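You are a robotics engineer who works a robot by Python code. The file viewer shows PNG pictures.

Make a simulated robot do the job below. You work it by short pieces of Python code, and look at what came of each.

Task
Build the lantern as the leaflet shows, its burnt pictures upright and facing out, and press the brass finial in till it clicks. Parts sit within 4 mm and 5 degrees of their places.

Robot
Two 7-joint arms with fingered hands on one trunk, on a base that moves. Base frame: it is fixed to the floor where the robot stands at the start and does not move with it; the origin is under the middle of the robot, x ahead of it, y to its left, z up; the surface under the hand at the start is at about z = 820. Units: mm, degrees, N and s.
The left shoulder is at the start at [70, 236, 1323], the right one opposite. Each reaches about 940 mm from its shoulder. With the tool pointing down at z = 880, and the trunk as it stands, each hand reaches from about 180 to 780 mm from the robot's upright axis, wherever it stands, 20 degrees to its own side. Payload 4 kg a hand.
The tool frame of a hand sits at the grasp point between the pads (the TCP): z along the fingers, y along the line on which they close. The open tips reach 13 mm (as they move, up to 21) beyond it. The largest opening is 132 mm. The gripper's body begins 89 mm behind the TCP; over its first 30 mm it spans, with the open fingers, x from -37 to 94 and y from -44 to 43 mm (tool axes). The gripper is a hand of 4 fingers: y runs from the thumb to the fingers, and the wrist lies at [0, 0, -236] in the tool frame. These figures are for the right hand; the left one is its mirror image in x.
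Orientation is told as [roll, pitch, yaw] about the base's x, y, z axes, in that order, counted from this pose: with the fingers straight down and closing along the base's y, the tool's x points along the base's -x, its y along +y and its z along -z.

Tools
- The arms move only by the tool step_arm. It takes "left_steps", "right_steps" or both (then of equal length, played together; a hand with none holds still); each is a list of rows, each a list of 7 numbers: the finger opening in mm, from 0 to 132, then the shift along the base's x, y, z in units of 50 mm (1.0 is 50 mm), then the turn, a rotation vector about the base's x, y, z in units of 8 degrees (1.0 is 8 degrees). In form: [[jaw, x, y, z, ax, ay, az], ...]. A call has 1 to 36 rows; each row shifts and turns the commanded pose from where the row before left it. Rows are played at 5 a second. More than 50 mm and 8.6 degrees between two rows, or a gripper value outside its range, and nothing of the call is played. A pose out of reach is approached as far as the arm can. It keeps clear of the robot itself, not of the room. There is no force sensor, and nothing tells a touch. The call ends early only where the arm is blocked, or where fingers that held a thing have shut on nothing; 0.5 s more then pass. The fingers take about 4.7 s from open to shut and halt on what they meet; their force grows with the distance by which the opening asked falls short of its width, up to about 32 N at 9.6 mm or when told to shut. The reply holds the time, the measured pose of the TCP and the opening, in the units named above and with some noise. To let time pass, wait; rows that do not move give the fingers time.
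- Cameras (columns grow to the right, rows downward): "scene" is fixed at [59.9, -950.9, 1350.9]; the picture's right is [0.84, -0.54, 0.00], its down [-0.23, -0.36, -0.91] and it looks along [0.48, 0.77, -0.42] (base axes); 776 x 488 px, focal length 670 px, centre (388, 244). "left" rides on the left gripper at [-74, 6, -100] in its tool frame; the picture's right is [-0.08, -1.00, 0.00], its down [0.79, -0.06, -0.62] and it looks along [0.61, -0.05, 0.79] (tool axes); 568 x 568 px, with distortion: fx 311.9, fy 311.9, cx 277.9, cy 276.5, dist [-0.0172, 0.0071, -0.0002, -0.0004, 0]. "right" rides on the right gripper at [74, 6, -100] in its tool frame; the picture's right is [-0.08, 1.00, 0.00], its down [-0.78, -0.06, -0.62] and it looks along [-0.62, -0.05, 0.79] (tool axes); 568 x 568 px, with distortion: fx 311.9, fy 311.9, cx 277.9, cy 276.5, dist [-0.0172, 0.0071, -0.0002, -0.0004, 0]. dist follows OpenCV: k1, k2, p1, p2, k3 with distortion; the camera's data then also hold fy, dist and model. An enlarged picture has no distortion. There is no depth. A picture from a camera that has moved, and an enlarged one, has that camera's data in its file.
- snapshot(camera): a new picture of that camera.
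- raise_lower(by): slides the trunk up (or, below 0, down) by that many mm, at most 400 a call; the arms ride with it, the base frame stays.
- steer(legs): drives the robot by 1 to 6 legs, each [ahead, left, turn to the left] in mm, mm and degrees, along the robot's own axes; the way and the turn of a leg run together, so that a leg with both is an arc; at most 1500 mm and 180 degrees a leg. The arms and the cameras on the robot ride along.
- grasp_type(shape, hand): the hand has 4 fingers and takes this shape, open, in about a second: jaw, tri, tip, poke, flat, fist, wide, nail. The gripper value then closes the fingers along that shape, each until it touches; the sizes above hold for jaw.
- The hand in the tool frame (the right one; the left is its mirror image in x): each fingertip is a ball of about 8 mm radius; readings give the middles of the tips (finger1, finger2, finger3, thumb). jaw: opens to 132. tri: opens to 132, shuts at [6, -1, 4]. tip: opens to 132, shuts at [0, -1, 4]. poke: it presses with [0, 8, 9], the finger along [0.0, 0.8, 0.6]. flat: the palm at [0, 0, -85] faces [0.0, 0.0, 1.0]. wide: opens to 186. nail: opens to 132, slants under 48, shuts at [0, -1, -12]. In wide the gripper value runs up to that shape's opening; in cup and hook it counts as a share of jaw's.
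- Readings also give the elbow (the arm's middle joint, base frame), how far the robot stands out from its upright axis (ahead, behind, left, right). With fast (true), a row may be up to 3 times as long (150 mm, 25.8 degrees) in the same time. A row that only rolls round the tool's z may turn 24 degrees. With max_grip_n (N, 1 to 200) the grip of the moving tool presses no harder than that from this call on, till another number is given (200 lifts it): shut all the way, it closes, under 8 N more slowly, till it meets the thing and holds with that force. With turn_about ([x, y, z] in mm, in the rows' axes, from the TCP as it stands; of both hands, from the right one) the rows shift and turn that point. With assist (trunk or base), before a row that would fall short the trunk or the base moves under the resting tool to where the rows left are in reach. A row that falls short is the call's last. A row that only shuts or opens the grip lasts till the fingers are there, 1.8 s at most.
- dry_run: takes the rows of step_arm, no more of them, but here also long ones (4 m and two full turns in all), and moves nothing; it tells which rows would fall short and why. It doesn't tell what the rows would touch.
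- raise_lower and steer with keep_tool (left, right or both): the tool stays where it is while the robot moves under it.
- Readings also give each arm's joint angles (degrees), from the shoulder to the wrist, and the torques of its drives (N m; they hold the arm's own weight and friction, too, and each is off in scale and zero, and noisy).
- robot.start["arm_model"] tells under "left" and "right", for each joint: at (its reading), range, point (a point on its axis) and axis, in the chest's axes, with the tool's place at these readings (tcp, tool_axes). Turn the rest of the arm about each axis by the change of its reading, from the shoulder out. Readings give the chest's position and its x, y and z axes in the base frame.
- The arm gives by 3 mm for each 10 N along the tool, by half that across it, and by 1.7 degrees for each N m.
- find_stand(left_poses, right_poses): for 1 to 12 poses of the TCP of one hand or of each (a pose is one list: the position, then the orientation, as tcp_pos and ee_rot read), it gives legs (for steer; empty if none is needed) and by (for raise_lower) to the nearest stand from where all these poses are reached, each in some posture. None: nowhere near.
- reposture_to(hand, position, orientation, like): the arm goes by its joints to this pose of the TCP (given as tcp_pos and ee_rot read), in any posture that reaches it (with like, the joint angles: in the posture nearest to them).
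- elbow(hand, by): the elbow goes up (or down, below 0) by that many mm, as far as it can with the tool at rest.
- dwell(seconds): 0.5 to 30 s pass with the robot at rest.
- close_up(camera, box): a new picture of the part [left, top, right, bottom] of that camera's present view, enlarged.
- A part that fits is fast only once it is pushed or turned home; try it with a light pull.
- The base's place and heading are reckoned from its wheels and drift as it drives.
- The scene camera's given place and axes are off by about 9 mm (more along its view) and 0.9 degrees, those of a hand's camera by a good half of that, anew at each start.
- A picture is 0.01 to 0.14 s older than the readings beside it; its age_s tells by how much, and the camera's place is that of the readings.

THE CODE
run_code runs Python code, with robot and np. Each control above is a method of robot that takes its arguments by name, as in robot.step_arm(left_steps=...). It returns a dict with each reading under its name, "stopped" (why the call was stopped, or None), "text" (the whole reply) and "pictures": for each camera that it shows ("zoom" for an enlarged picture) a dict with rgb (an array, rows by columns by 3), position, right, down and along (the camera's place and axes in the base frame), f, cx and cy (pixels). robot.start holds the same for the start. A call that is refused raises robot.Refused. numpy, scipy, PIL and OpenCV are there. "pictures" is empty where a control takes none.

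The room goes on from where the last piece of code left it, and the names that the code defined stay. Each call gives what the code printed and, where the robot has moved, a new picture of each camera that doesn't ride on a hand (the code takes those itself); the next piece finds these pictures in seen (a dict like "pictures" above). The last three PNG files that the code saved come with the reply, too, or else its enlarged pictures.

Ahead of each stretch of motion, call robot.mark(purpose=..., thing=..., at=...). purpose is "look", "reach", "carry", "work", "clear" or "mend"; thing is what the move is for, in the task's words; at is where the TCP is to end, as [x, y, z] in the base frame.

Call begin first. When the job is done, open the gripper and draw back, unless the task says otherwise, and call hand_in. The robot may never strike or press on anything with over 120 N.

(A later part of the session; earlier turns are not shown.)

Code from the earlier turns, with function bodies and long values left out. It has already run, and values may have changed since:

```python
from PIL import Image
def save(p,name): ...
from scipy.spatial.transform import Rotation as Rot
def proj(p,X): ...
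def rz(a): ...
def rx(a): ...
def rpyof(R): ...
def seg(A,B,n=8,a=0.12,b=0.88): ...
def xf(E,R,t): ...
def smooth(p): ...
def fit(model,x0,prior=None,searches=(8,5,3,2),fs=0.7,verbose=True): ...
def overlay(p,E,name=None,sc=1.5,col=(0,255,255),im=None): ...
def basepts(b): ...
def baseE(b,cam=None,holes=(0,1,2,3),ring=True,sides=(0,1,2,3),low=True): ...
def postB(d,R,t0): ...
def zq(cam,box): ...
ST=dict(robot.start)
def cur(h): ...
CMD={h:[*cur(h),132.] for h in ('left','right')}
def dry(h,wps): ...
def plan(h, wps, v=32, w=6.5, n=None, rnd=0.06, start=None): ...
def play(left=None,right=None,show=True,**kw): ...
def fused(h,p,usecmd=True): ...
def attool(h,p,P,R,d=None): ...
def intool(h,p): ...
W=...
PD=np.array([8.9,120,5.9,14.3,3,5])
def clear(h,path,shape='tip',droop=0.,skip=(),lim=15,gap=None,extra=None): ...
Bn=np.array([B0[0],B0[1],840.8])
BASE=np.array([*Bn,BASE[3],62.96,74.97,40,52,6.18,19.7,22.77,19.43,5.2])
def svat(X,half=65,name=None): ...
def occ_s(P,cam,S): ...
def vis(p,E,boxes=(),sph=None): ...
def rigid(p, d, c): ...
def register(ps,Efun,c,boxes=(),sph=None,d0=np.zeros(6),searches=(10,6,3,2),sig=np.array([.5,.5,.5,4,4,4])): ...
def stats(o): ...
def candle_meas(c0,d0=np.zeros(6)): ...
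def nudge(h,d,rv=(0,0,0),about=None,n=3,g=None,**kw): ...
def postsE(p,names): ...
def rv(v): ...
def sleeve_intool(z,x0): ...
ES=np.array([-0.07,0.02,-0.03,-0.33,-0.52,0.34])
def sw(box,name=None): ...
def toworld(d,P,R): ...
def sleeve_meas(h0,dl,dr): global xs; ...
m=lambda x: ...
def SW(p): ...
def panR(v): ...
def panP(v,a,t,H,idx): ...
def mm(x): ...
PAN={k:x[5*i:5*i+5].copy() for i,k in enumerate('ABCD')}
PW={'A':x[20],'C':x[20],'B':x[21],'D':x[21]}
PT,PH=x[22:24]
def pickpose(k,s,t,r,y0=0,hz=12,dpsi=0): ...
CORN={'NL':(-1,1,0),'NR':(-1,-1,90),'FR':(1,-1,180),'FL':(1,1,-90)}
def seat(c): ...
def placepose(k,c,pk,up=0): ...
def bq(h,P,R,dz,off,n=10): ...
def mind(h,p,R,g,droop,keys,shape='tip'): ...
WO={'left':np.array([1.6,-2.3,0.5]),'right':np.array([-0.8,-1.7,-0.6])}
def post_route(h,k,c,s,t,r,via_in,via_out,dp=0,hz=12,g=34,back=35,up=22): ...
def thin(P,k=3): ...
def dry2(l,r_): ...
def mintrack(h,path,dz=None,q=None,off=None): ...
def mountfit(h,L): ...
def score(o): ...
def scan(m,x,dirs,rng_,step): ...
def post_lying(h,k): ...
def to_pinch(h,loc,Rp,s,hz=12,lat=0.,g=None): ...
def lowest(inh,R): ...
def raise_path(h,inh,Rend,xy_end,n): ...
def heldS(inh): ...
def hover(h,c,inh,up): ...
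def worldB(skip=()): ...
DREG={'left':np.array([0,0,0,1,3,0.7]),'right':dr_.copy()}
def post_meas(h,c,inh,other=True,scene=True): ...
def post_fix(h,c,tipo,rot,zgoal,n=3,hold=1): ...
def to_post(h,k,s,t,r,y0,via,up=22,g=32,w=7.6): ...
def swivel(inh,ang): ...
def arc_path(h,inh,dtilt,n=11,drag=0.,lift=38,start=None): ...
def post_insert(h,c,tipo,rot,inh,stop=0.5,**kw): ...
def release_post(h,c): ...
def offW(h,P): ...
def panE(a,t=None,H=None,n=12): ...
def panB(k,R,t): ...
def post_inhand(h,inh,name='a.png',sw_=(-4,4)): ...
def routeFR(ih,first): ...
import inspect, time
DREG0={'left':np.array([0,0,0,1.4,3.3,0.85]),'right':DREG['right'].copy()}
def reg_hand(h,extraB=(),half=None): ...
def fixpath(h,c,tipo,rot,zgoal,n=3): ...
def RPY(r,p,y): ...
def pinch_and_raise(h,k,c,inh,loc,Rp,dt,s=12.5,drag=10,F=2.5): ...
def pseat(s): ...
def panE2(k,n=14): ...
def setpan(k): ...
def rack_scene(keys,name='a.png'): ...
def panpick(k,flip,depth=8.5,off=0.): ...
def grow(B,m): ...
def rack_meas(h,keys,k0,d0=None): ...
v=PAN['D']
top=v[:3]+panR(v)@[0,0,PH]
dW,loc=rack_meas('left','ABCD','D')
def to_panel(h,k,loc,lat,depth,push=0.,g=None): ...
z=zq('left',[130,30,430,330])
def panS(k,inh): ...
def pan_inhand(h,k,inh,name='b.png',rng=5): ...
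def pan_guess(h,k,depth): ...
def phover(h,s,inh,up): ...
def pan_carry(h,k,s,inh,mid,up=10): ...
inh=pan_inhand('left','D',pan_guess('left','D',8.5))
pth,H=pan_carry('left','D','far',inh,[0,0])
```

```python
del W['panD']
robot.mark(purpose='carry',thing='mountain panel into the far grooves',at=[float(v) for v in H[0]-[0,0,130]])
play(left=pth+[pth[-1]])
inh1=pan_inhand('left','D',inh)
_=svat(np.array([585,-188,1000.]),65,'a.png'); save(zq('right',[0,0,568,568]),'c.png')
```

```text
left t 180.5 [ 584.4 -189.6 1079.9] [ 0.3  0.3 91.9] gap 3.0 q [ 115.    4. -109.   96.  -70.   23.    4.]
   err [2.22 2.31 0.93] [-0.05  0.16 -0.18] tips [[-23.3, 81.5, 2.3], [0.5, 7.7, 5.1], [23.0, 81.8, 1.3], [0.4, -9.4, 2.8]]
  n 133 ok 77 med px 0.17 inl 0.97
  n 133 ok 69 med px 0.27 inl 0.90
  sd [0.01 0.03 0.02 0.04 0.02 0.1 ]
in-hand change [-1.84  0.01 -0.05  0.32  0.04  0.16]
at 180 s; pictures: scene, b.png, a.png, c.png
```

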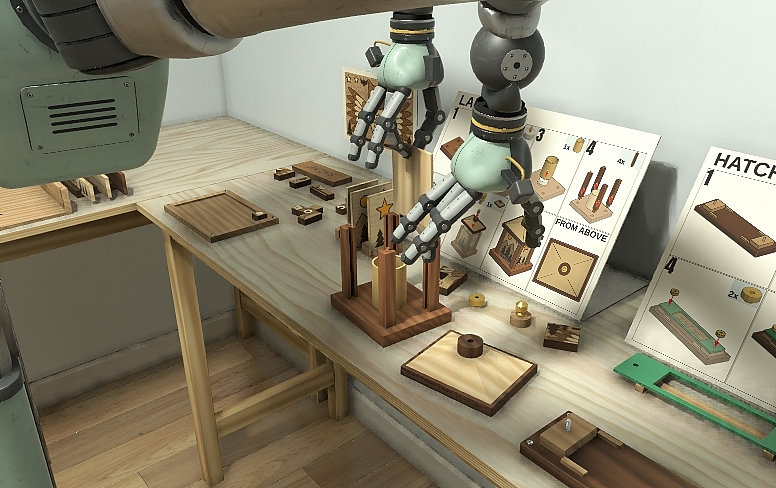

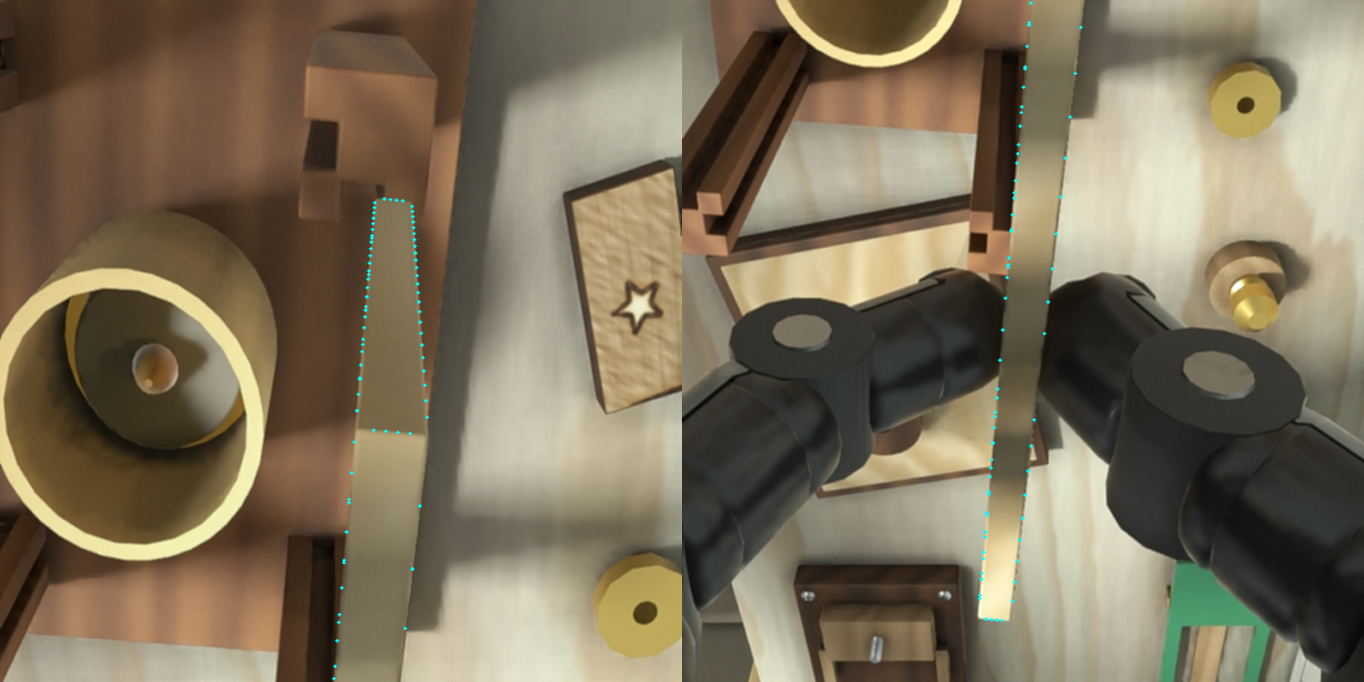

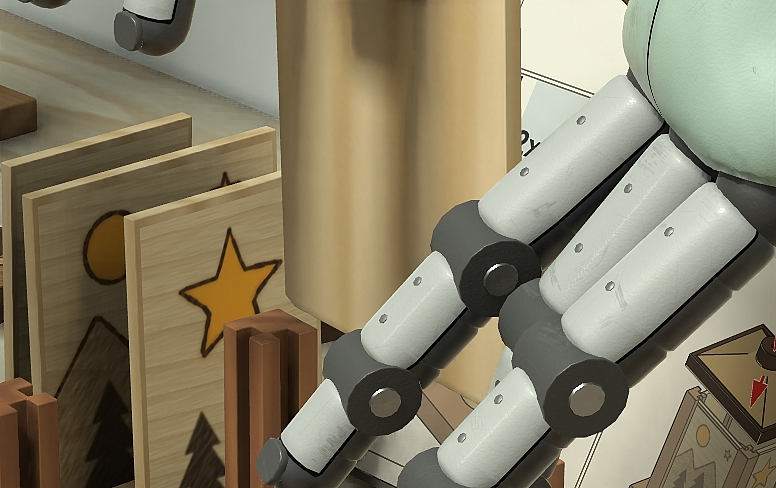

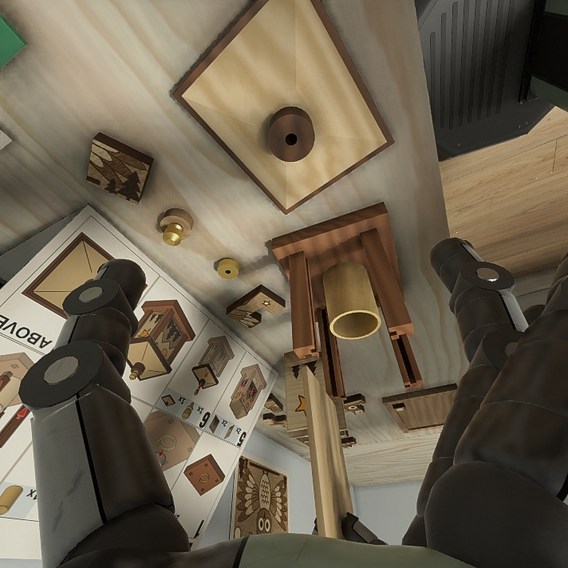

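```python
PS={c:np.zeros(5) for c in CORN}   # lean x, lean y, yaw, dx, dy
def postpose(c,v): Rs,ts=seat(c); return rv(v[:3])@Rs,ts+[v[3],v[4],0]
def postTop():
    w,L,t,tl,g,gd=PD; O=[(-w,-w),(-w,w),(w,w),(w,g),(w-gd,g),(w-gd,-g),(w,-g),(w,-w),(g,-w),(g,-w+gd),(-g,-w+gd),(-g,-w)]; E=[]
    for a,b in zip(O,O[1:]+O[:1]): l=np.hypot(a[0]-b[0],a[1]-b[1]); E.append(seg((*a,L),(*b,L),7 if l>10 else 3,0.15 if l>10 else 0.27,0.85 if l>10 else 0.73))
    for c in [(w,w),(w,-w),(-w,-w),(-w,w),(w,g),(w,-g),(g,-w),(-g,-w)]: E+=[seg((*c,0),(*c,L),6,0.03,0.75),seg((*c,0),(*c,L),4,0.85,0.98)]
    return np.vstack(E)
def zbox(h,full,X,m=10,mn=95):
    uv=proj(full,np.array(X)); lo=np.clip(uv.min(0)-m,0,568); hi=np.clip(uv.max(0)+m,0,568); s=min(568,max(max(hi-lo),mn)); c=np.clip((lo+hi)/2,s/2,568-s/2); return zq(h,[c[0]-s/2,c[1]-s/2,c[0]+s/2,c[1]+s/2])
SP={'far':('FR','FL'),'near':('NL','NR'),'right':('NR','FR'),'left':('FL','NL')}  # at panel's -x, +x
DREG['scene']=np.zeros(6)
def pan_meas(h,k,s,inh,cams=('left','right','scene'),show=True):
    Rs,ts=pseat(s); V=[]; ET=postTop(); E0=np.vstack([panE2(k,16)]+[seg((sx*PW[k],sy*PT,6),(sx*PW[k],sy*PT,25),6) for sx in(-1,1) for sy in(-1,1)]); E0=E0[~((E0[:,2]>0.1)&(E0[:,2]<5.5))]
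    tops=[seat(c)[1]+[0,0,120] for c in SP[s]]; PR={}
    for cam in cams:
        if cam=='scene':
            V+=[(cam,rigid(svat(np.mean(tops,0)+[0,0,5],65),ES,Bn),0),(cam,rigid(svat(np.r_[BASE[:2],950],190),ES,Bn),1)]
        else:
            z=zq(cam,[0,0,568,568]); PR[cam]=fused(cam,z); full=rigid(attool(cam,z,*PR[cam]),DREG[cam],Bn); near=min(tops,key=lambda t:np.linalg.norm(t-full['position']))
            allp=np.vstack([basepts(BASE)[:4]]+[seat(c)[1]+[0,0,130] for c in CORN])
            V+=[(cam,attool(cam,zbox(cam,full,[near] if cam==h else tops,28),*PR[cam]),0),(cam,attool(cam,zbox(cam,full,allp,25),*PR[cam]),1)]
    P,R=toworld(DREG[h],*PR[h]); R0_,t0=R@inh[0],P+R@inh[1]; cpin=t0+R0_@[0,0,PH-8]; C=list(CORN); ci={c:26+6*i for i,c in enumerate(cams)}
    def pose(x): Q=R0_@rv(x[:3])@R0_.T; return Q@R0_,cpin+Q@(t0-cpin)+R0_@x[3:6]
    x0=np.r_[np.zeros(6),np.concatenate([PS[c] for c in C]),np.concatenate([DREG[c] for c in cams])]
    cv=lambda x,cam,p:rigid(p,x[ci[cam]:ci[cam]+6],Bn)
    for v in V: smooth(v[1])
    def mk(x,parts='pw',only=None):
        Rr,tr=pose(x); L=[]
        for cam,p,wide in V:
            if only and cam!=only: continue
            q=cv(x,cam,p); PB={c:postB(PD,*postpose(c,x[6+5*i:11+5*i])) for i,c in enumerate(C)}; oth=grow([W[n] for n in W if n.startswith(('sleeve','pan'))],1)
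            a=E0[vis(q,xf(E0,Rr,tr),panB(k,Rr,tr)+grow(sum(PB.values(),[]),0.5)+oth)] if 'p' in parts else E0[:0]
            b=[ET[vis(q,xf(ET,*postpose(c,x[6+5*i:11+5*i])),PB[c]+grow(panB(k,Rr,tr)+sum([PB[o] for o in C if o!=c],[]),0.8)+oth)] if 'w' in parts else ET[:0] for i,c in enumerate(C)]
            EB=baseE(BASE,q,ring=False); EB=EB[vis(q,EB,grow(panB(k,Rr,tr)+sum(PB.values(),[]),2)+oth)] if wide and 'w' in parts else EB[:0]
            L.append((cam,p,a,b,EB))
        return lambda x:[(cv(x,cam,p),np.vstack([xf(a,*pose(x)),EB]+[xf(b[i],*postpose(c,x[6+5*i:11+5*i])) for i,c in enumerate(C)])) for cam,p,a,b,EB in L]
    x=x0.copy(); I=np.eye(len(x))
    for cam in cams:
        if cam=='scene': continue
        p=[v[1] for v in V if v[0]==cam][0]; D=[I[ci[cam]+3:ci[cam]+6].T@p[a] for a in('right','down')]; x=scan(mk(x,'w',cam),x,D*2,2.4,0.2)
    x[3:6]=R0_.T@(x-x0)[ci[h]+3:ci[h]+6]
    x=scan(mk(x,'p'),x,[I[0],I[1],I[5],I[0]],1.5,0.1)
    mu=np.r_[np.zeros(26),np.concatenate([np.zeros(6) if c=='scene' else np.r_[0,0,0,DREG0[c][3:]] for c in cams])]
    sg=np.r_[3,3,3,3,3,3,np.tile([.25,.25,1,.25,.25],4),np.concatenate([[.03,.03,.03,.2,.2,.2] if c=='scene' else [.3,.3,.3,3,3,3] for c in cams])]
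    x=fit(mk(x),x,lambda x:(x-mu)/sg,searches=(5,3),verbose=False); m=mk(x); x=fit(m,x,lambda x:(x-mu)/sg,searches=(3,2),verbose=False)
    if show: stats(m(x))
    for i,c in enumerate(C): PS[c]=x[6+5*i:11+5*i].copy()
    for c in cams: DREG[c]=x[ci[c]:ci[c]+6].copy()
    Rr,tr=pose(x); G=[]
    for c,sx in zip(SP[s],(-1,1)):
        Rp,tp=postpose(c,PS[c]); g=tp+Rp@[0,0,120]+rv(PS[c][:3])@Rs@[-sx*5,0,0]; G.append(g); hh=np.clip(g[2]-tr[2],0,PH); print('  ',c,'post',PS[c],'edge off',Rs.T@(tr+Rr@[sx*PW[k],0,hh]-g)-[0,0,hh])
    mid=np.mean(G,0); d=G[1]-G[0]; Rg=rz(np.degrees(np.arctan2(d[1],d[0]))); off=tr-mid; rot=np.degrees(Rot.from_matrix(Rr@Rg.T).as_rotvec())
    print('x',x[:6],{c:DREG[c] for c in cams if show},'\nBOTTOM off (world)',off,'rot',rot)
    o=m(x); ims=[]
    for i in range(0,len(V),2):
        im=overlay(*o[i],sc=1.1 if V[i][0]!='scene' else 1.28); c0=(im.shape[1]-624)//2; ims.append(im[:624,c0:c0+624])
    Image.fromarray(np.hstack(ims)).save('a.png'); P,R=toworld(DREG[h],*PR[h])
    return off,rot,(R.T@Rr,R.T@(tr-P))
t_=time.time(); off,rot,inh2=pan_meas('left','D','far',inh1); print(time.time()-t_)
```

```text
n 450 ok 111 med 0.29 inl 0.85
  n 515 ok 479 med 0.25 inl 0.97
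  n 451 ok 198 med 0.58 inl 0.76
  n 517 ok 487 med 0.25 inl 0.92
  n 339 ok 206 med 0.34 inl 0.91
  n 425 ok 425 med 0.22 inl 0.96
   FR post [ 0.02 -0.08  0.39  0.12  0.26] edge off [-0.15 -4.26  9.8 ]
   FL post [ 0.    0.14 -0.06  0.08 -0.09] edge off [ 0.53 -4.03  9.73]
x [ 0.06  0.    0.03 -0.78 -0.76 -1.58] {'left': array([-0.01,  0.03, -0.07,  1.44,  3.  , -0.12]), 'right': array([-0.19, -0.06, -0.28,  1.97,  0.46,  0.3 ]), 'scene': array([ 0.01,  0.  ,  0.  ,  0.23, -0.06, -0.16])} 
BOTTOM off (world) [4.13 0.35 9.77] rot [ 0.02 -1.74  0.14]
14.45139217376709
at 180 s; pictures: a.png
```

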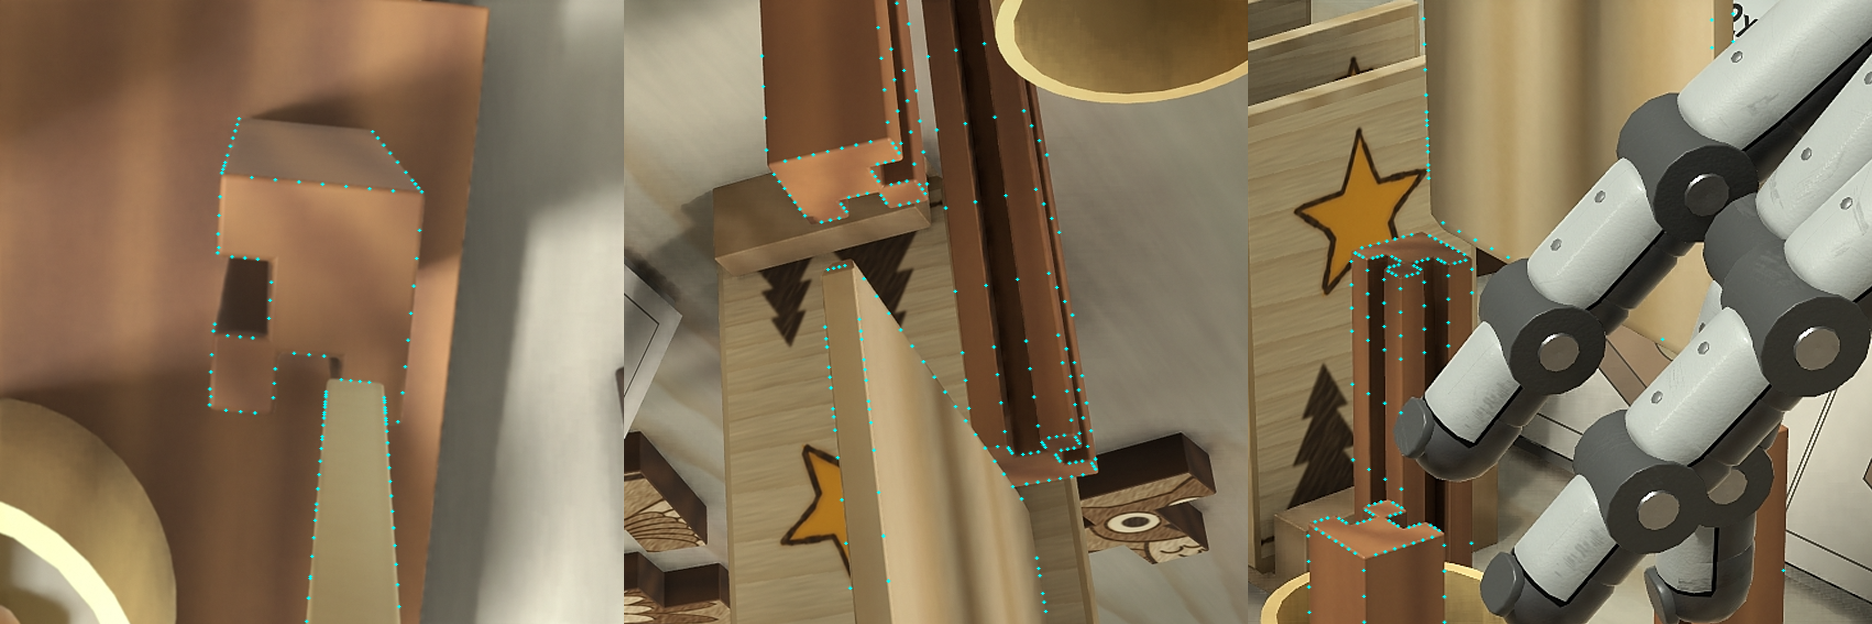

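```python
def pan_fix(h,s,off,rot,zgoal,n=3,hold=1):
    Rs,ts=pseat(s); p,R,G=CMD[h]; about=p-[0,0,108.5]; d=np.array([0,0,zgoal])-off; out=[]
    if d[2]>0.5: out.append((p+[0,0,d[2]],R,G))
    for s in np.linspace(0,1,n+1)[1:]:
        Q=rv(-np.array(rot)*s); out.append((about+Q@(p-about)+d*[s,s,1 if d[2]>0.5 else s],Q@R,G))
    return play(**{h:out+[out[-1]]*hold})
pan_fix('left','far',off,rot,2.0)
off,rot,inh3=pan_meas('left','D','far',inh2,show=False)
```

```text
left t 181.3 [ 582.6 -191.1 1070.5] [ 1.9  0.  91.9] gap 3.0 q [ 114.    3. -109.   94.  -70.   24.    3.]
   err [ 1.26  1.13 -0.65] [ 0.22  0.03 -0.05] tips [[-23.3, 81.5, 2.3], [0.5, 7.7, 5.1], [23.0, 81.8, 1.3], [0.4, -9.4, 2.8]]
   FR post [ 0.02 -0.07  0.47  0.1   0.21] edge off [-0.45  0.19  1.51]
   FL post [-0.02  0.1   0.07  0.14 -0.14] edge off [0.17 0.36 1.63]
x [-0.09  0.06  0.04  0.45  0.17  0.68] {} 
BOTTOM off (world) [-0.27 -0.15  1.57] rot [ 0.08 -0.15  0.1 ]
at 181 s; pictures: scene, a.png
```

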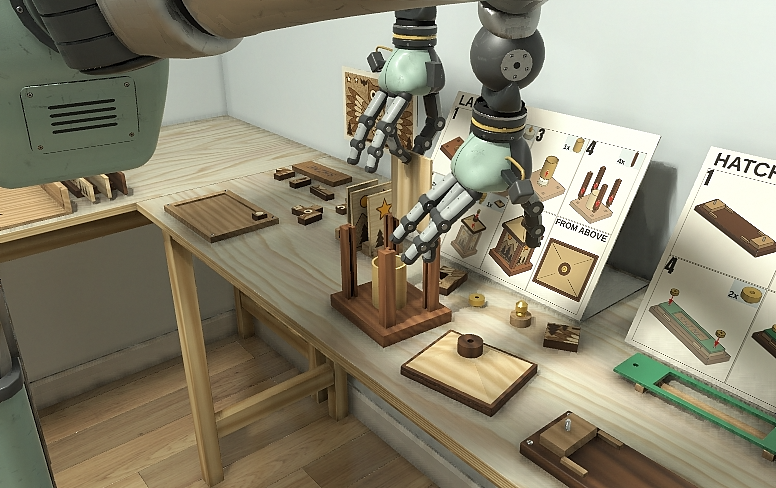

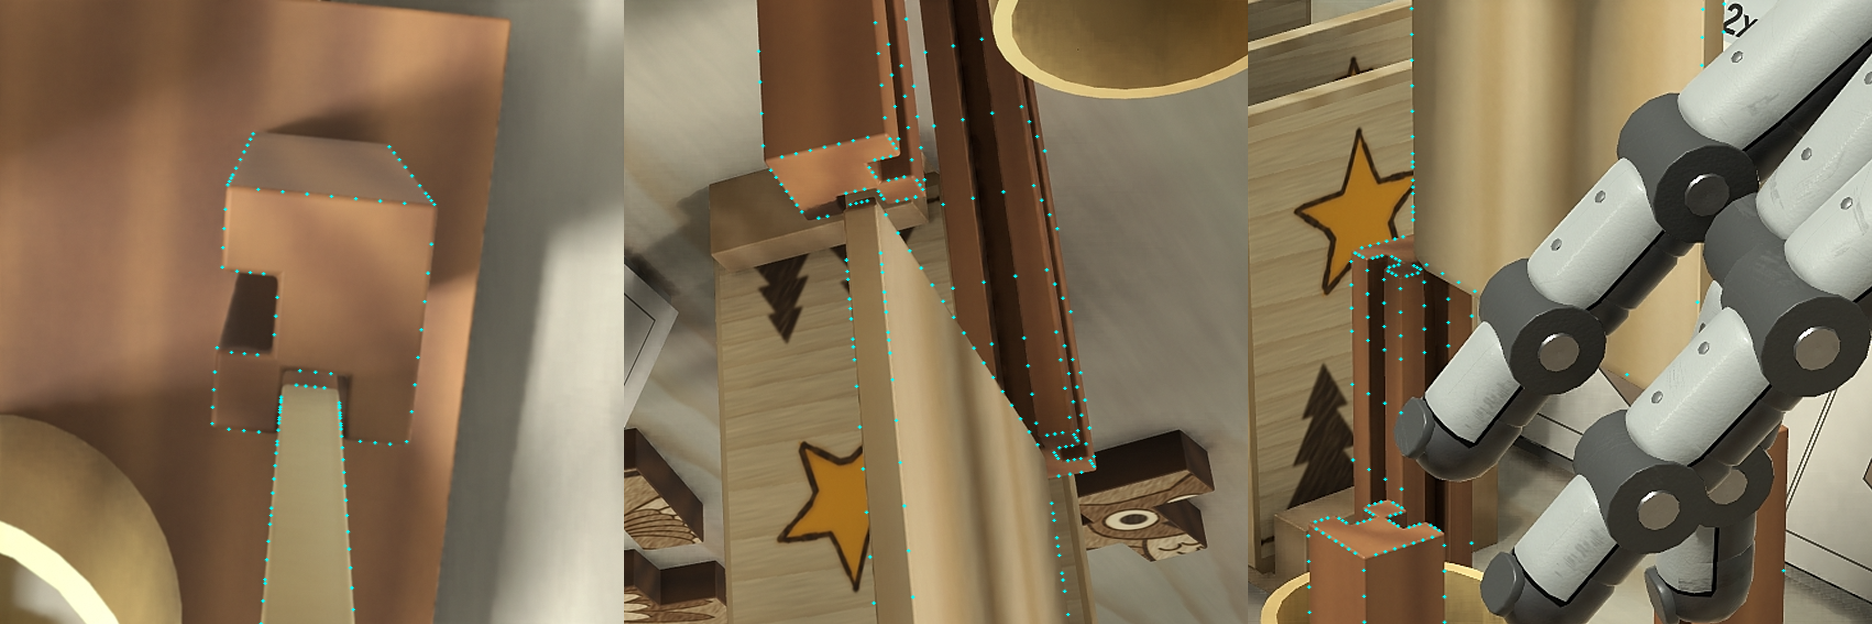

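```python
def pan_enter(h,off,z=-5.5):
    p,R,g=CMD[h]; D=z-off[2]; return play(**{h:[(p+[-off[0]*.7,-off[1]*.7,D*f],R,g) for f in (0.12,0.35,0.65,1)]})
pan_enter('left',off)
off,rot,inh4=pan_meas('left','D','far',inh3,show=False)
```

```text
left t 182.4 [ 582.9 -191.4 1065.4] [ 1.8  0.1 91.9] gap 3.0 q [ 113.    3. -110.   94.  -70.   24.    2.]
   err [1.37 0.72 1.32] [ 0.12 -0.08 -0.05] tips [[-23.3, 81.5, 2.3], [0.5, 7.7, 5.1], [23.0, 81.8, 1.3], [0.4, -9.4, 2.8]]
   FR post [ 0.05 -0.06  0.34  0.09  0.23] edge off [-0.59 -0.58 -4.96]
   FL post [-0.04  0.1   0.02  0.17 -0.13] edge off [-0.07 -0.41 -4.59]
x [ 0.1  -0.18  0.02 -0.28 -0.35 -0.05] {} 
BOTTOM off (world) [ 0.52 -0.29 -4.78] rot [ 0.23 -0.09  0.1 ]
at 182 s; pictures: scene, a.png
```

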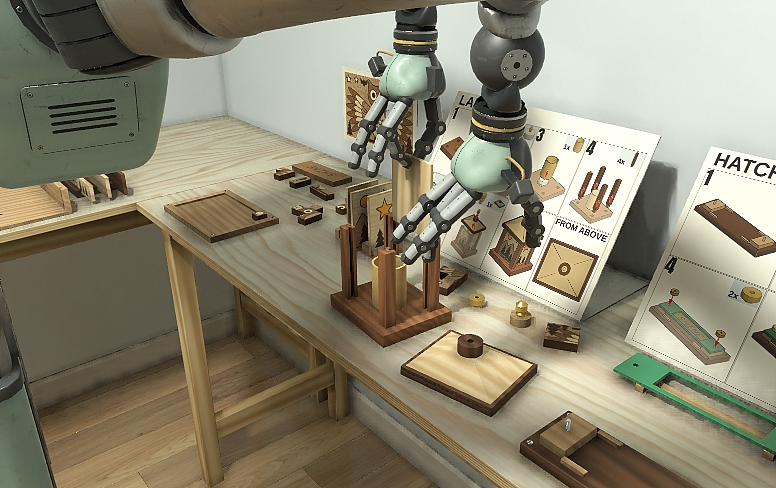

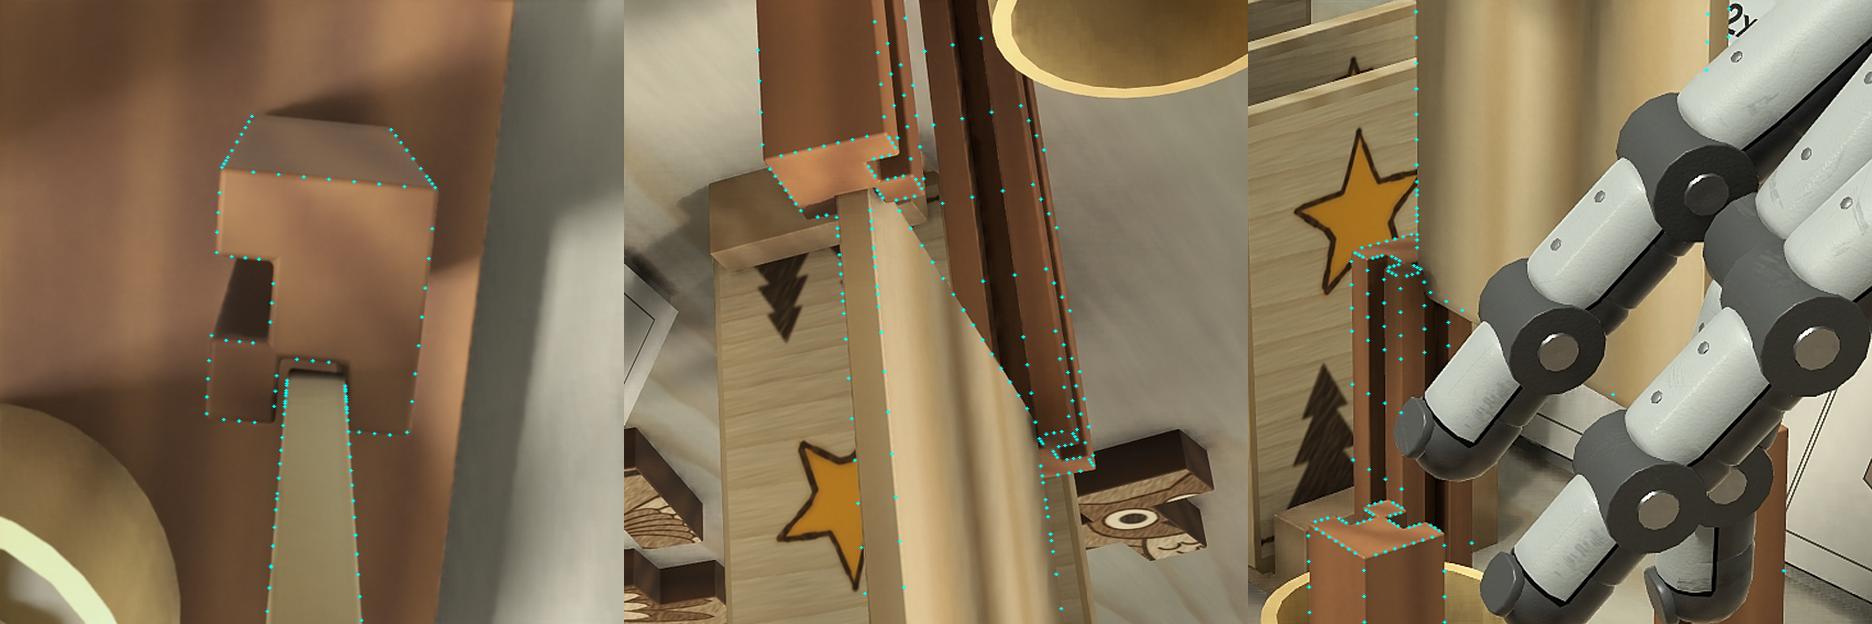

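```python
def pan_slide(h,off,rot,z=-117.5):
    p,R,g=CMD[h]; top=off[:2]+np.radians([rot[1],-rot[0]])*105; e=p+np.r_[-top*0.8,z-off[2]]
    pth=plan(h,[(np.r_[e[:2],p[2]-25],R,g),(e,R,g)],v=12); clear(h,offW(h,pth),gap=3,droop=.75,lim=10); return play(**{h:pth})
pan_slide('left',off,rot)
off,rot,inh5=pan_meas('left','D','far',inh4,show=False)
```

```text
clearance: []
left t 185.1 [ 582.6 -191.3  951.4] [ 1.8  0.1 92. ] gap 3.0 q [ 103.    1. -117.   91.  -62.   14.    2.]
   err [1.35 0.26 0.04] [ 0.12 -0.08  0.05] tips [[-23.3, 81.5, 2.3], [0.5, 7.7, 5.1], [23.0, 81.8, 1.3], [0.4, -9.4, 2.8]]
   FR post [-0.   -0.26  0.73  0.05  0.21] edge off [  -0.46    0.44 -116.7 ]
   FL post [-0.03 -0.15  0.05  0.04 -0.14] edge off [   0.16    0.34 -117.02]
x [-0.4   0.4  -0.15  0.01  0.32  1.15] {} 
BOTTOM off (world) [   0.62   -0.5  -116.85] rot [-0.17 -0.51 -0.06]
at 185 s; pictures: scene, a.png
```

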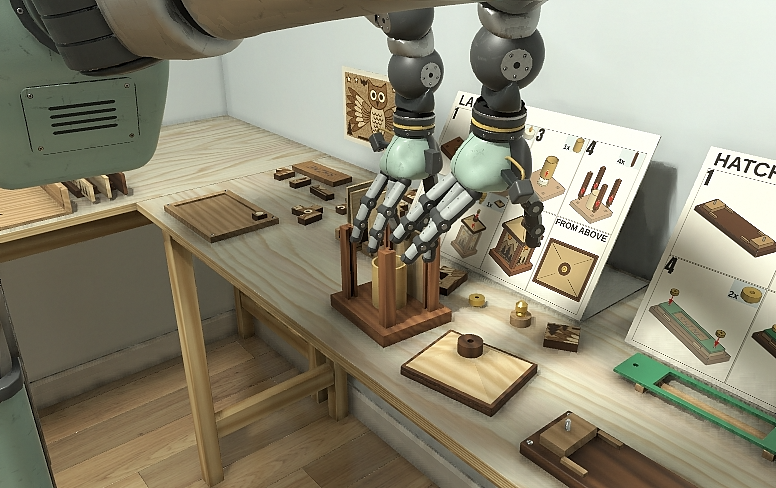

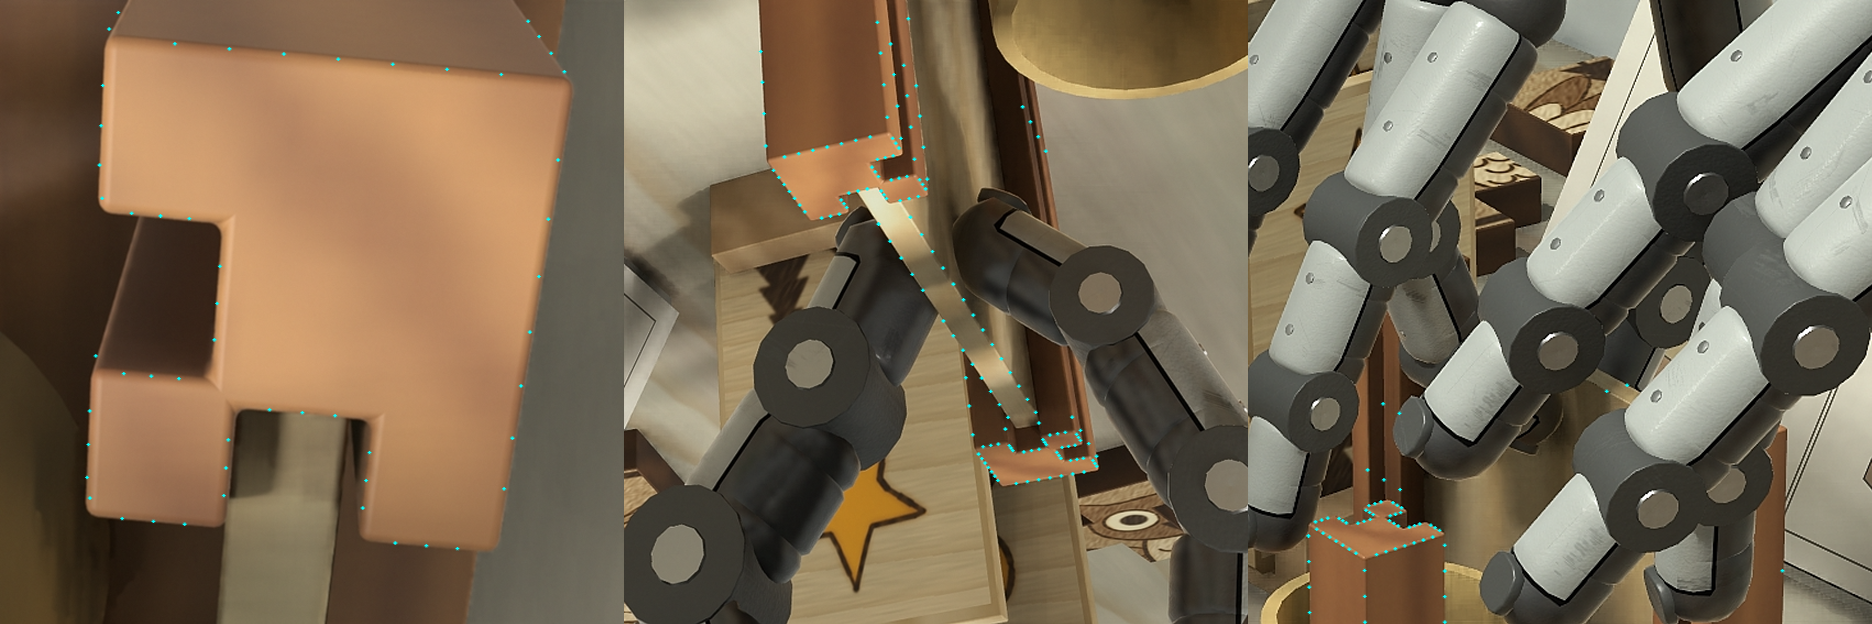

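```python
def pan_release(h,k,s,off,rot):
    p,R,g=CMD[h]; top=off[:2]+np.radians([rot[1],-rot[0]])*105; e=p+np.r_[-top*0.8,-119.7-off[2]]
    play(**{h:[((p+e)/2,R,g),(e,R,g)]},show=False); Rs,ts=pseat(s); W['pan_'+s]=(Rs,ts,(-PW[k],-PT,0),(PW[k],PT,PH))
    robot.mark(purpose='clear',thing='panel',at=[float(v) for v in e+[0,0,45]])
    play(**{h:[(e,R,17)]})
pan_release('left','D','far',off,rot)
p,R,g=CMD['left']; pk=panpick('A',1,off=3.0)
pth=plan('left',[(p+[0,0,48],R,17),([615,-100,1012],RPY(0,0,140),17),(pk[0]+WO['left']+[-5,-15,55],pk[1],17),(pk[0]+WO['left']+[0,0,26],pk[1],17)],w=7.6)
pr,Rr,gr=CMD['right']; pthR=plan('right',[([585,-455,990],RPY(0,-8,75),gr)],n=10)
clear('left',offW('left',pth),lim=20); mintrack('left',pth); clear('right',pthR,lim=40); mintrack('right',pthR); r=dry2(pth,pthR)
```

```text
left t 187.4 [ 583.6 -189.6  948.4] [ 1.8  0.1 91.9] gap 17.3 q [ 102.    0. -117.   91.  -62.   14.    2.]
   err [ 2.1   1.81 -0.11] [ 0.12 -0.08 -0.05] tips [[-22.9, 100.9, -11.6], [0.1, 15.8, 4.6], [22.8, 100.8, -10.0], [-0.9, -18.3, 3.0]]
clearance: [(('pan_far', 'th'), (5.4, 0)), (('pan_far', 'f2'), (7.8, 0)), (('panA', 'th'), (12.4, 17)), (('panB', 'th'), (15.7, 17)), (('panA', 'f2'), (16.7, 17)), (('postNL', 'f1'), (18.2, 0))]
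   margins [21, 21, 21, 21, 21, 21, 21, 21, 21, 21, 21, 20, 20, 20, 20, 20, 20, 20] [ 105.   24. -121.   94.  -64.   12.   76.]
clearance: []
   margins [15, 15, 16, 16, 15, 15, 15, 15, 15, 15] [ 107.   60. -116.  111.  -69.    7.  -25.]
every row is in reach
at 187 s; pictures: scene
```

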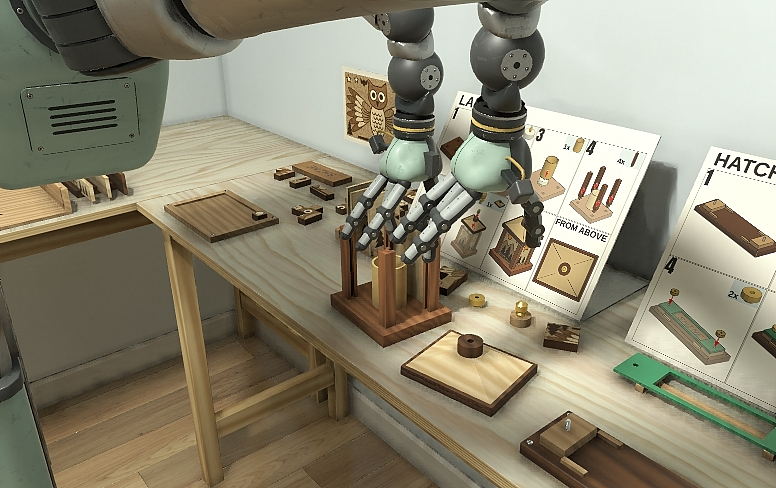

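```python
robot.mark(purpose='reach',thing='star panel',at=[float(v) for v in pk[0]+WO['left']])
play(left=pth+[pth[-1]],right=pthR)
dW,loc=rack_meas('left','ABC','A')
```

```text
left t 192.1 [650.8  -7.6 965.1] [  -0.3   -0.2 -172.8] gap 17.3 q [ 101.   26. -115.   94.  -70.    9.   74.]
right t 192.1 [ 586.6 -456.3  988.3] [ 0.3 -8.  74.6] gap 119.8 q [ 104.   62. -113.  112.  -71.    6.  -25.]
   err [1.62 2.78 1.15] [0.27 0.24 0.08] tips [[-23.3, 102.6, -12.1], [-0.7, 16.1, 5.3], [22.5, 101.1, -10.5], [-0.9, -18.3, 3.0]]
   err [ 1.6 -1.3 -1.7] [ 0.08  0.29 -0.36] tips [[22.9, 102.6, -12.7], [0.0, 68.2, 4.8], [-23.7, 101.9, -12.0], [0.3, -69.7, 3.9]]
  n 221 ok 220 med 0.17 inl 0.96
  n 167 ok 158 med 0.20 inl 0.98
A [651.32  -6.45 830.27   7.04  -1.97]
B [646.99  27.32 830.27   7.16  -1.94]
C [642.61  60.44 830.25   7.2    1.48]
d [0.41 2.66 2.  ] pinch rel. top [-0.6  -2.66 20.05] cmd->world [1.46 4.58 3.24]
at 192 s; pictures: scene, b.png
```

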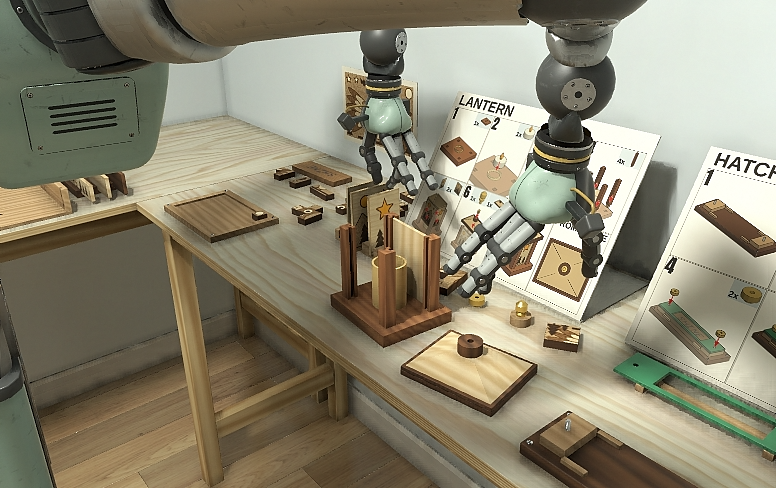

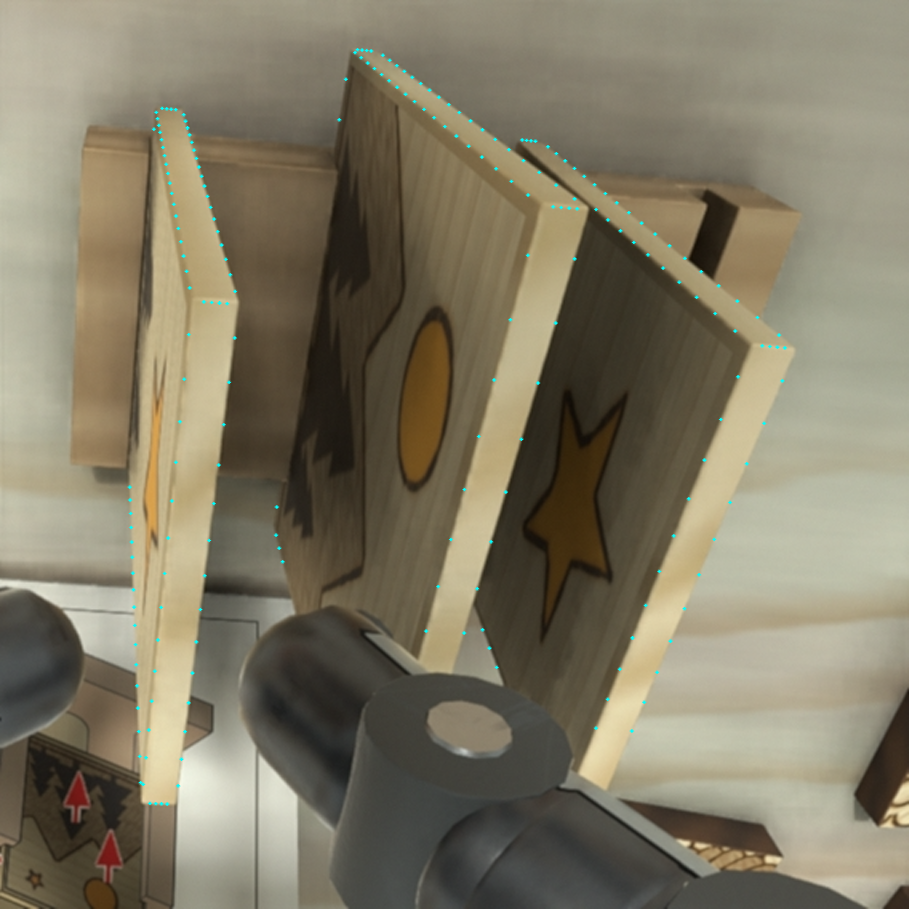

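```python
pth=to_panel('left','A',loc,-3.3,8.5,-0.4)
clear('left',[(a[0]+dW,a[1],a[2]) for a in pth],gap=17,lim=8)
play(left=pth+[(pth[-1][0],pth[-1][1],0)],max_grip_n=5)
assert 1.5<ST['left_finger_gap']<5.5
inh=pan_inhand('left','A',pan_guess('left','A',8.5))
def sprung(inh,a=1.8):   # the panel's usual lean in the pinch once it is free
    z=inh[0][:,2]; cur_=np.degrees(np.arctan2(z[1],-z[2])); c=np.array([0,0,4.]); Q=rx(a-cur_); return Q@inh[0],c+Q@(inh[1]-c)
z=inh3[0][:,2]; aD=np.degrees(np.arctan2(z[1],-z[2])); inhs=sprung(inh,aD); z=inhs[0][:,2]; print(aD,np.degrees(np.arctan2(z[1],-z[2])))
pth,H=pan_carry('left','A','right',inhs,[0,0]); print(H[0],rpyof(H[1]),len(pth))
clear('left',offW('left',pth[4:]),gap=3,droop=.7,skip=('panA',),extra=panS('A',inhs),lim=25); mintrack('left',pth); r=dry('left',pth+[(H[0]-[0,0,130],H[1],0)])
```

```text
clearance: [(('panB', 'th'), (2.0, 4)), (('panA', 'th'), (2.6, 4))]
left t 194.9 [650.5  -9.  936.9] [  -0.3   -0.2 -172.8] gap 0.0 q [  98.   25. -116.   92.  -68.    6.   74.]
   err [0.59 2.35 1.5 ] [0.27 0.24 0.08] tips [[-23.2, 93.8, -4.5], [0.1, 7.5, 6.1], [23.8, 94.0, -5.5], [0.0, -11.3, 4.3]]
Traceback (most recent call last):
  File "code136", line 4, in <module>
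    assert 1.5<ST['left_finger_gap']<5.5
           ^^^^^^^^^^^^^^^^^^^^^^^^^^^^^
AssertionError
at 195 s; pictures: scene
```

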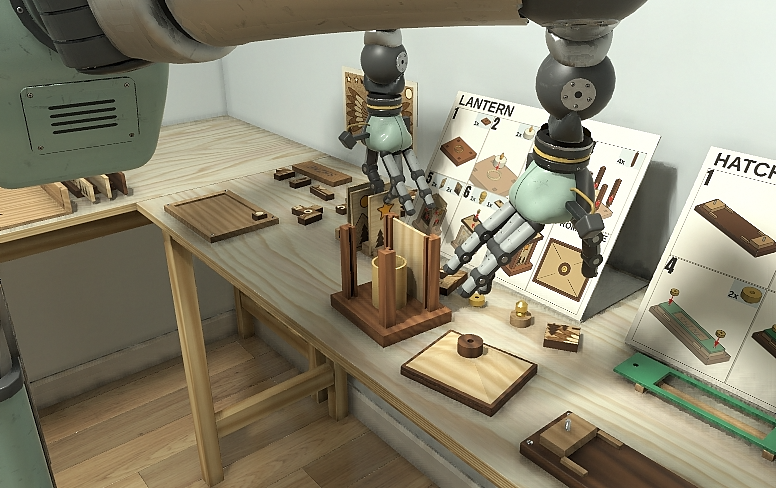

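```python
inh=pan_inhand('left','A',pan_guess('left','A',8.5)); _=svat(np.array([650,-5,935.]),50,'a.png')
def sprung(inh,a=1.8):   # the panel's usual lean in the pinch once it is free
    z=inh[0][:,2]; cur_=np.degrees(np.arctan2(z[1],-z[2])); c=np.array([0,0,4.]); Q=rx(a-cur_); return Q@inh[0],c+Q@(inh[1]-c)
z=inh3[0][:,2]; aD=np.degrees(np.arctan2(z[1],-z[2])); inhs=sprung(inh,aD); z=inhs[0][:,2]; print(aD,np.degrees(np.arctan2(z[1],-z[2])))
pth,H=pan_carry('left','A','right',inhs,[0,0]); print(H[0],rpyof(H[1]),len(pth))
clear('left',offW('left',pth[4:]),gap=3,droop=.7,skip=('panA',),extra=panS('A',inhs),lim=25); mintrack('left',pth); r=dry('left',pth+[(H[0]-[0,0,130],H[1],0)]); print(r['left_finger_gap'])
```

```text
n 127 ok 74 med px 0.19 inl 0.96
  n 127 ok 81 med px 0.25 inl 0.91
  sd [0.02 0.03 0.03 0.07 0.02 0.19]
in-hand change [-0.29 -0.11 -0.04  0.88  0.5   0.19]
2.0359160623205446 2.0359160623205446
[ 543.9  -247.08 1078.25] [   2.04   -0.11 -177.62] 18
clearance: [(('postFR', 'held'), (10.0, 13)), (('postNR', 'held'), (10.0, 13)), (('pan_far', 'held'), (18.2, 13)), (('rackb', 'held'), (23.5, 0)), (('postFL', 'held'), (24.7, 8))]
   margins [18, 19, 19, 19, 19, 19, 18, 18, 18, 19, 20, 21, 21, 22, 23, 22, 20, 19] [ 120.   -4. -111.   97.  -61.   26.  105.]
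every row is in reach
Traceback (most recent call last):
  File "code137", line 6, in <module>
    clear('left',offW('left',pth[4:]),gap=3,droop=.7,skip=('panA',),extra=panS('A',inhs),lim=25); mintrack('left',pth); r=dry('left',pth+[(H[0]-[0,0,130],H[1],0)]); print(r['left_finger_gap'])
                                                                                                                                                                           ~^^^^^^^^^^^^^^^^^^^
KeyError: 'left_finger_gap'
at 195 s; pictures: scene, b.png, a.png
```

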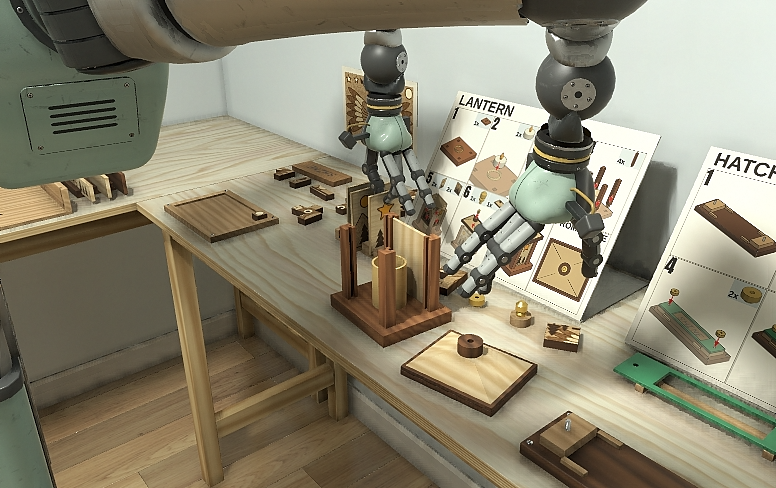

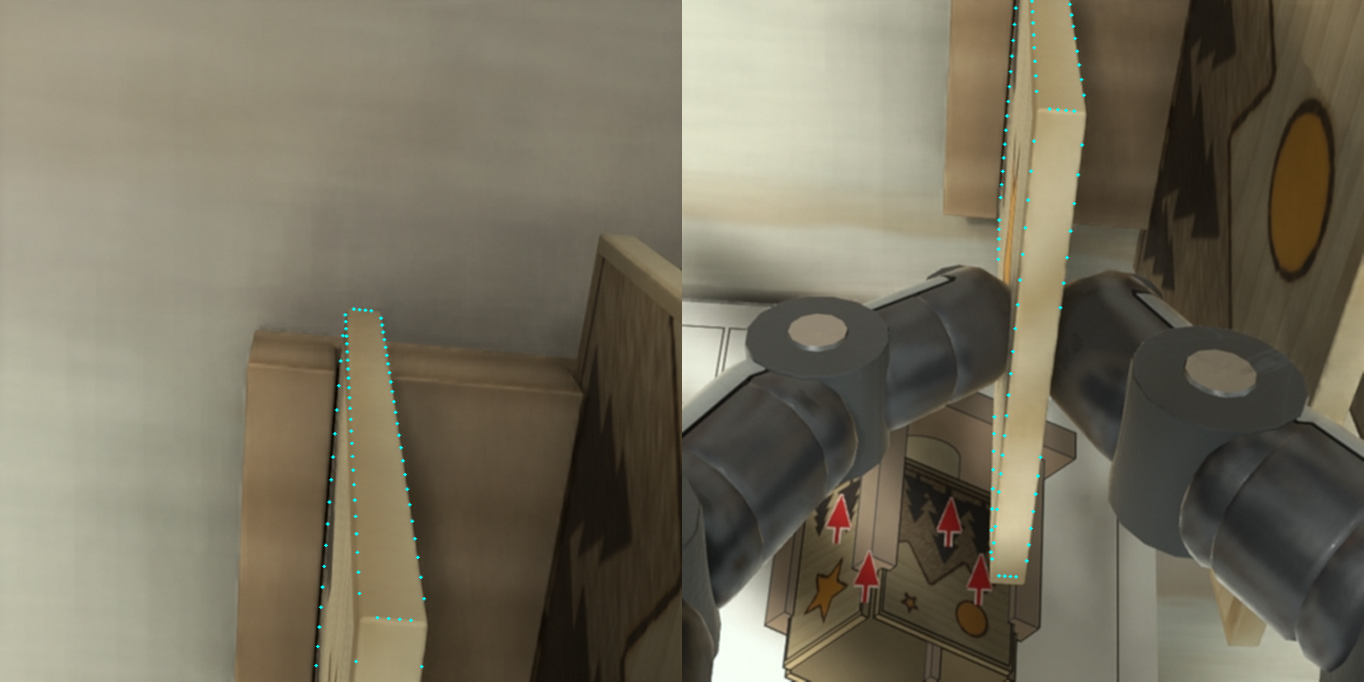

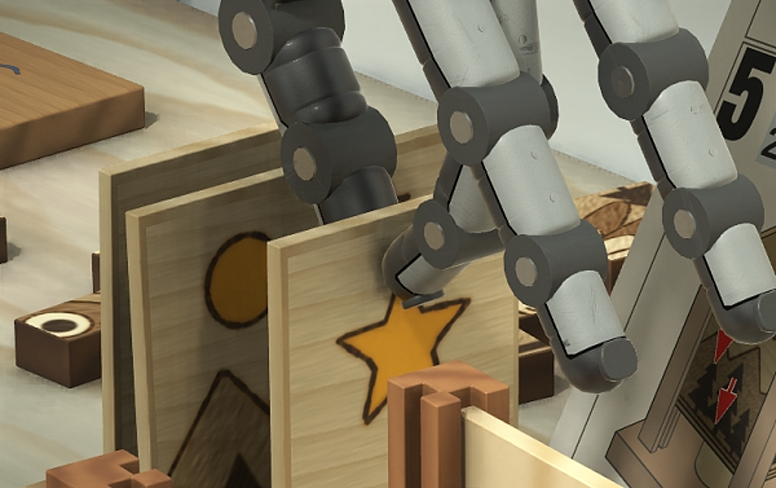

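```python
del W['panA']
robot.mark(purpose='carry',thing='star panel into the right grooves',at=[float(v) for v in H[0]-[0,0,130]])
play(left=pth+[pth[-1]])
inh1=pan_inhand('left','A',inhs)
off,rot,inh2=pan_meas('left','A','right',inh1)
```

```text
left t 199.0 [ 545.2 -245.7 1078.9] [   1.7   -0.3 -177.1] gap 0.0 q [ 116.   -2. -106.   96.  -68.   23.  103.]
   err [1.3  1.38 0.65] [0.33 0.21 0.52] tips [[-22.9, 82.3, 0.8], [0.1, 7.5, 6.1], [22.9, 86.6, 0.0], [0.0, -11.3, 4.3]]
  n 98 ok 58 med px 0.13 inl 1.00
  n 98 ok 61 med px 0.17 inl 0.97
  sd [0.02 0.03 0.03 0.05 0.02 0.11]
in-hand change [ 1.78 -0.17  0.1  -0.63 -0.22  1.65]
  n 372 ok 100 med 0.32 inl 0.89
  n 434 ok 408 med 0.26 inl 0.96
  n 159 ok 132 med 0.32 inl 0.88
  n 218 ok 217 med 0.28 inl 0.87
  n 385 ok 289 med 0.27 inl 0.93
  n 465 ok 463 med 0.28 inl 0.96
   NR post [ 0.02 -0.11  0.51  0.39  0.16] edge off [-0.58  3.36 10.58]
   FR post [ 0.06 -0.    0.32  0.01  0.07] edge off [-0.06  3.97 10.27]
x [ 0.11  0.4  -0.12  0.43 -0.09 -1.52] {'left': array([0.12, 0.1 , 0.03, 0.49, 3.62, 1.5 ]), 'right': array([-0.13, -0.11, -0.32,  2.21,  1.69, -0.18]), 'scene': array([ 0.02,  0.04, -0.01,  0.08,  0.02, -0.19])} 
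BOTTOM off (world) [-0.46  3.65 10.42] rot [2.11 0.35 0.49]
at 199 s; pictures: scene, b.png, a.png
```

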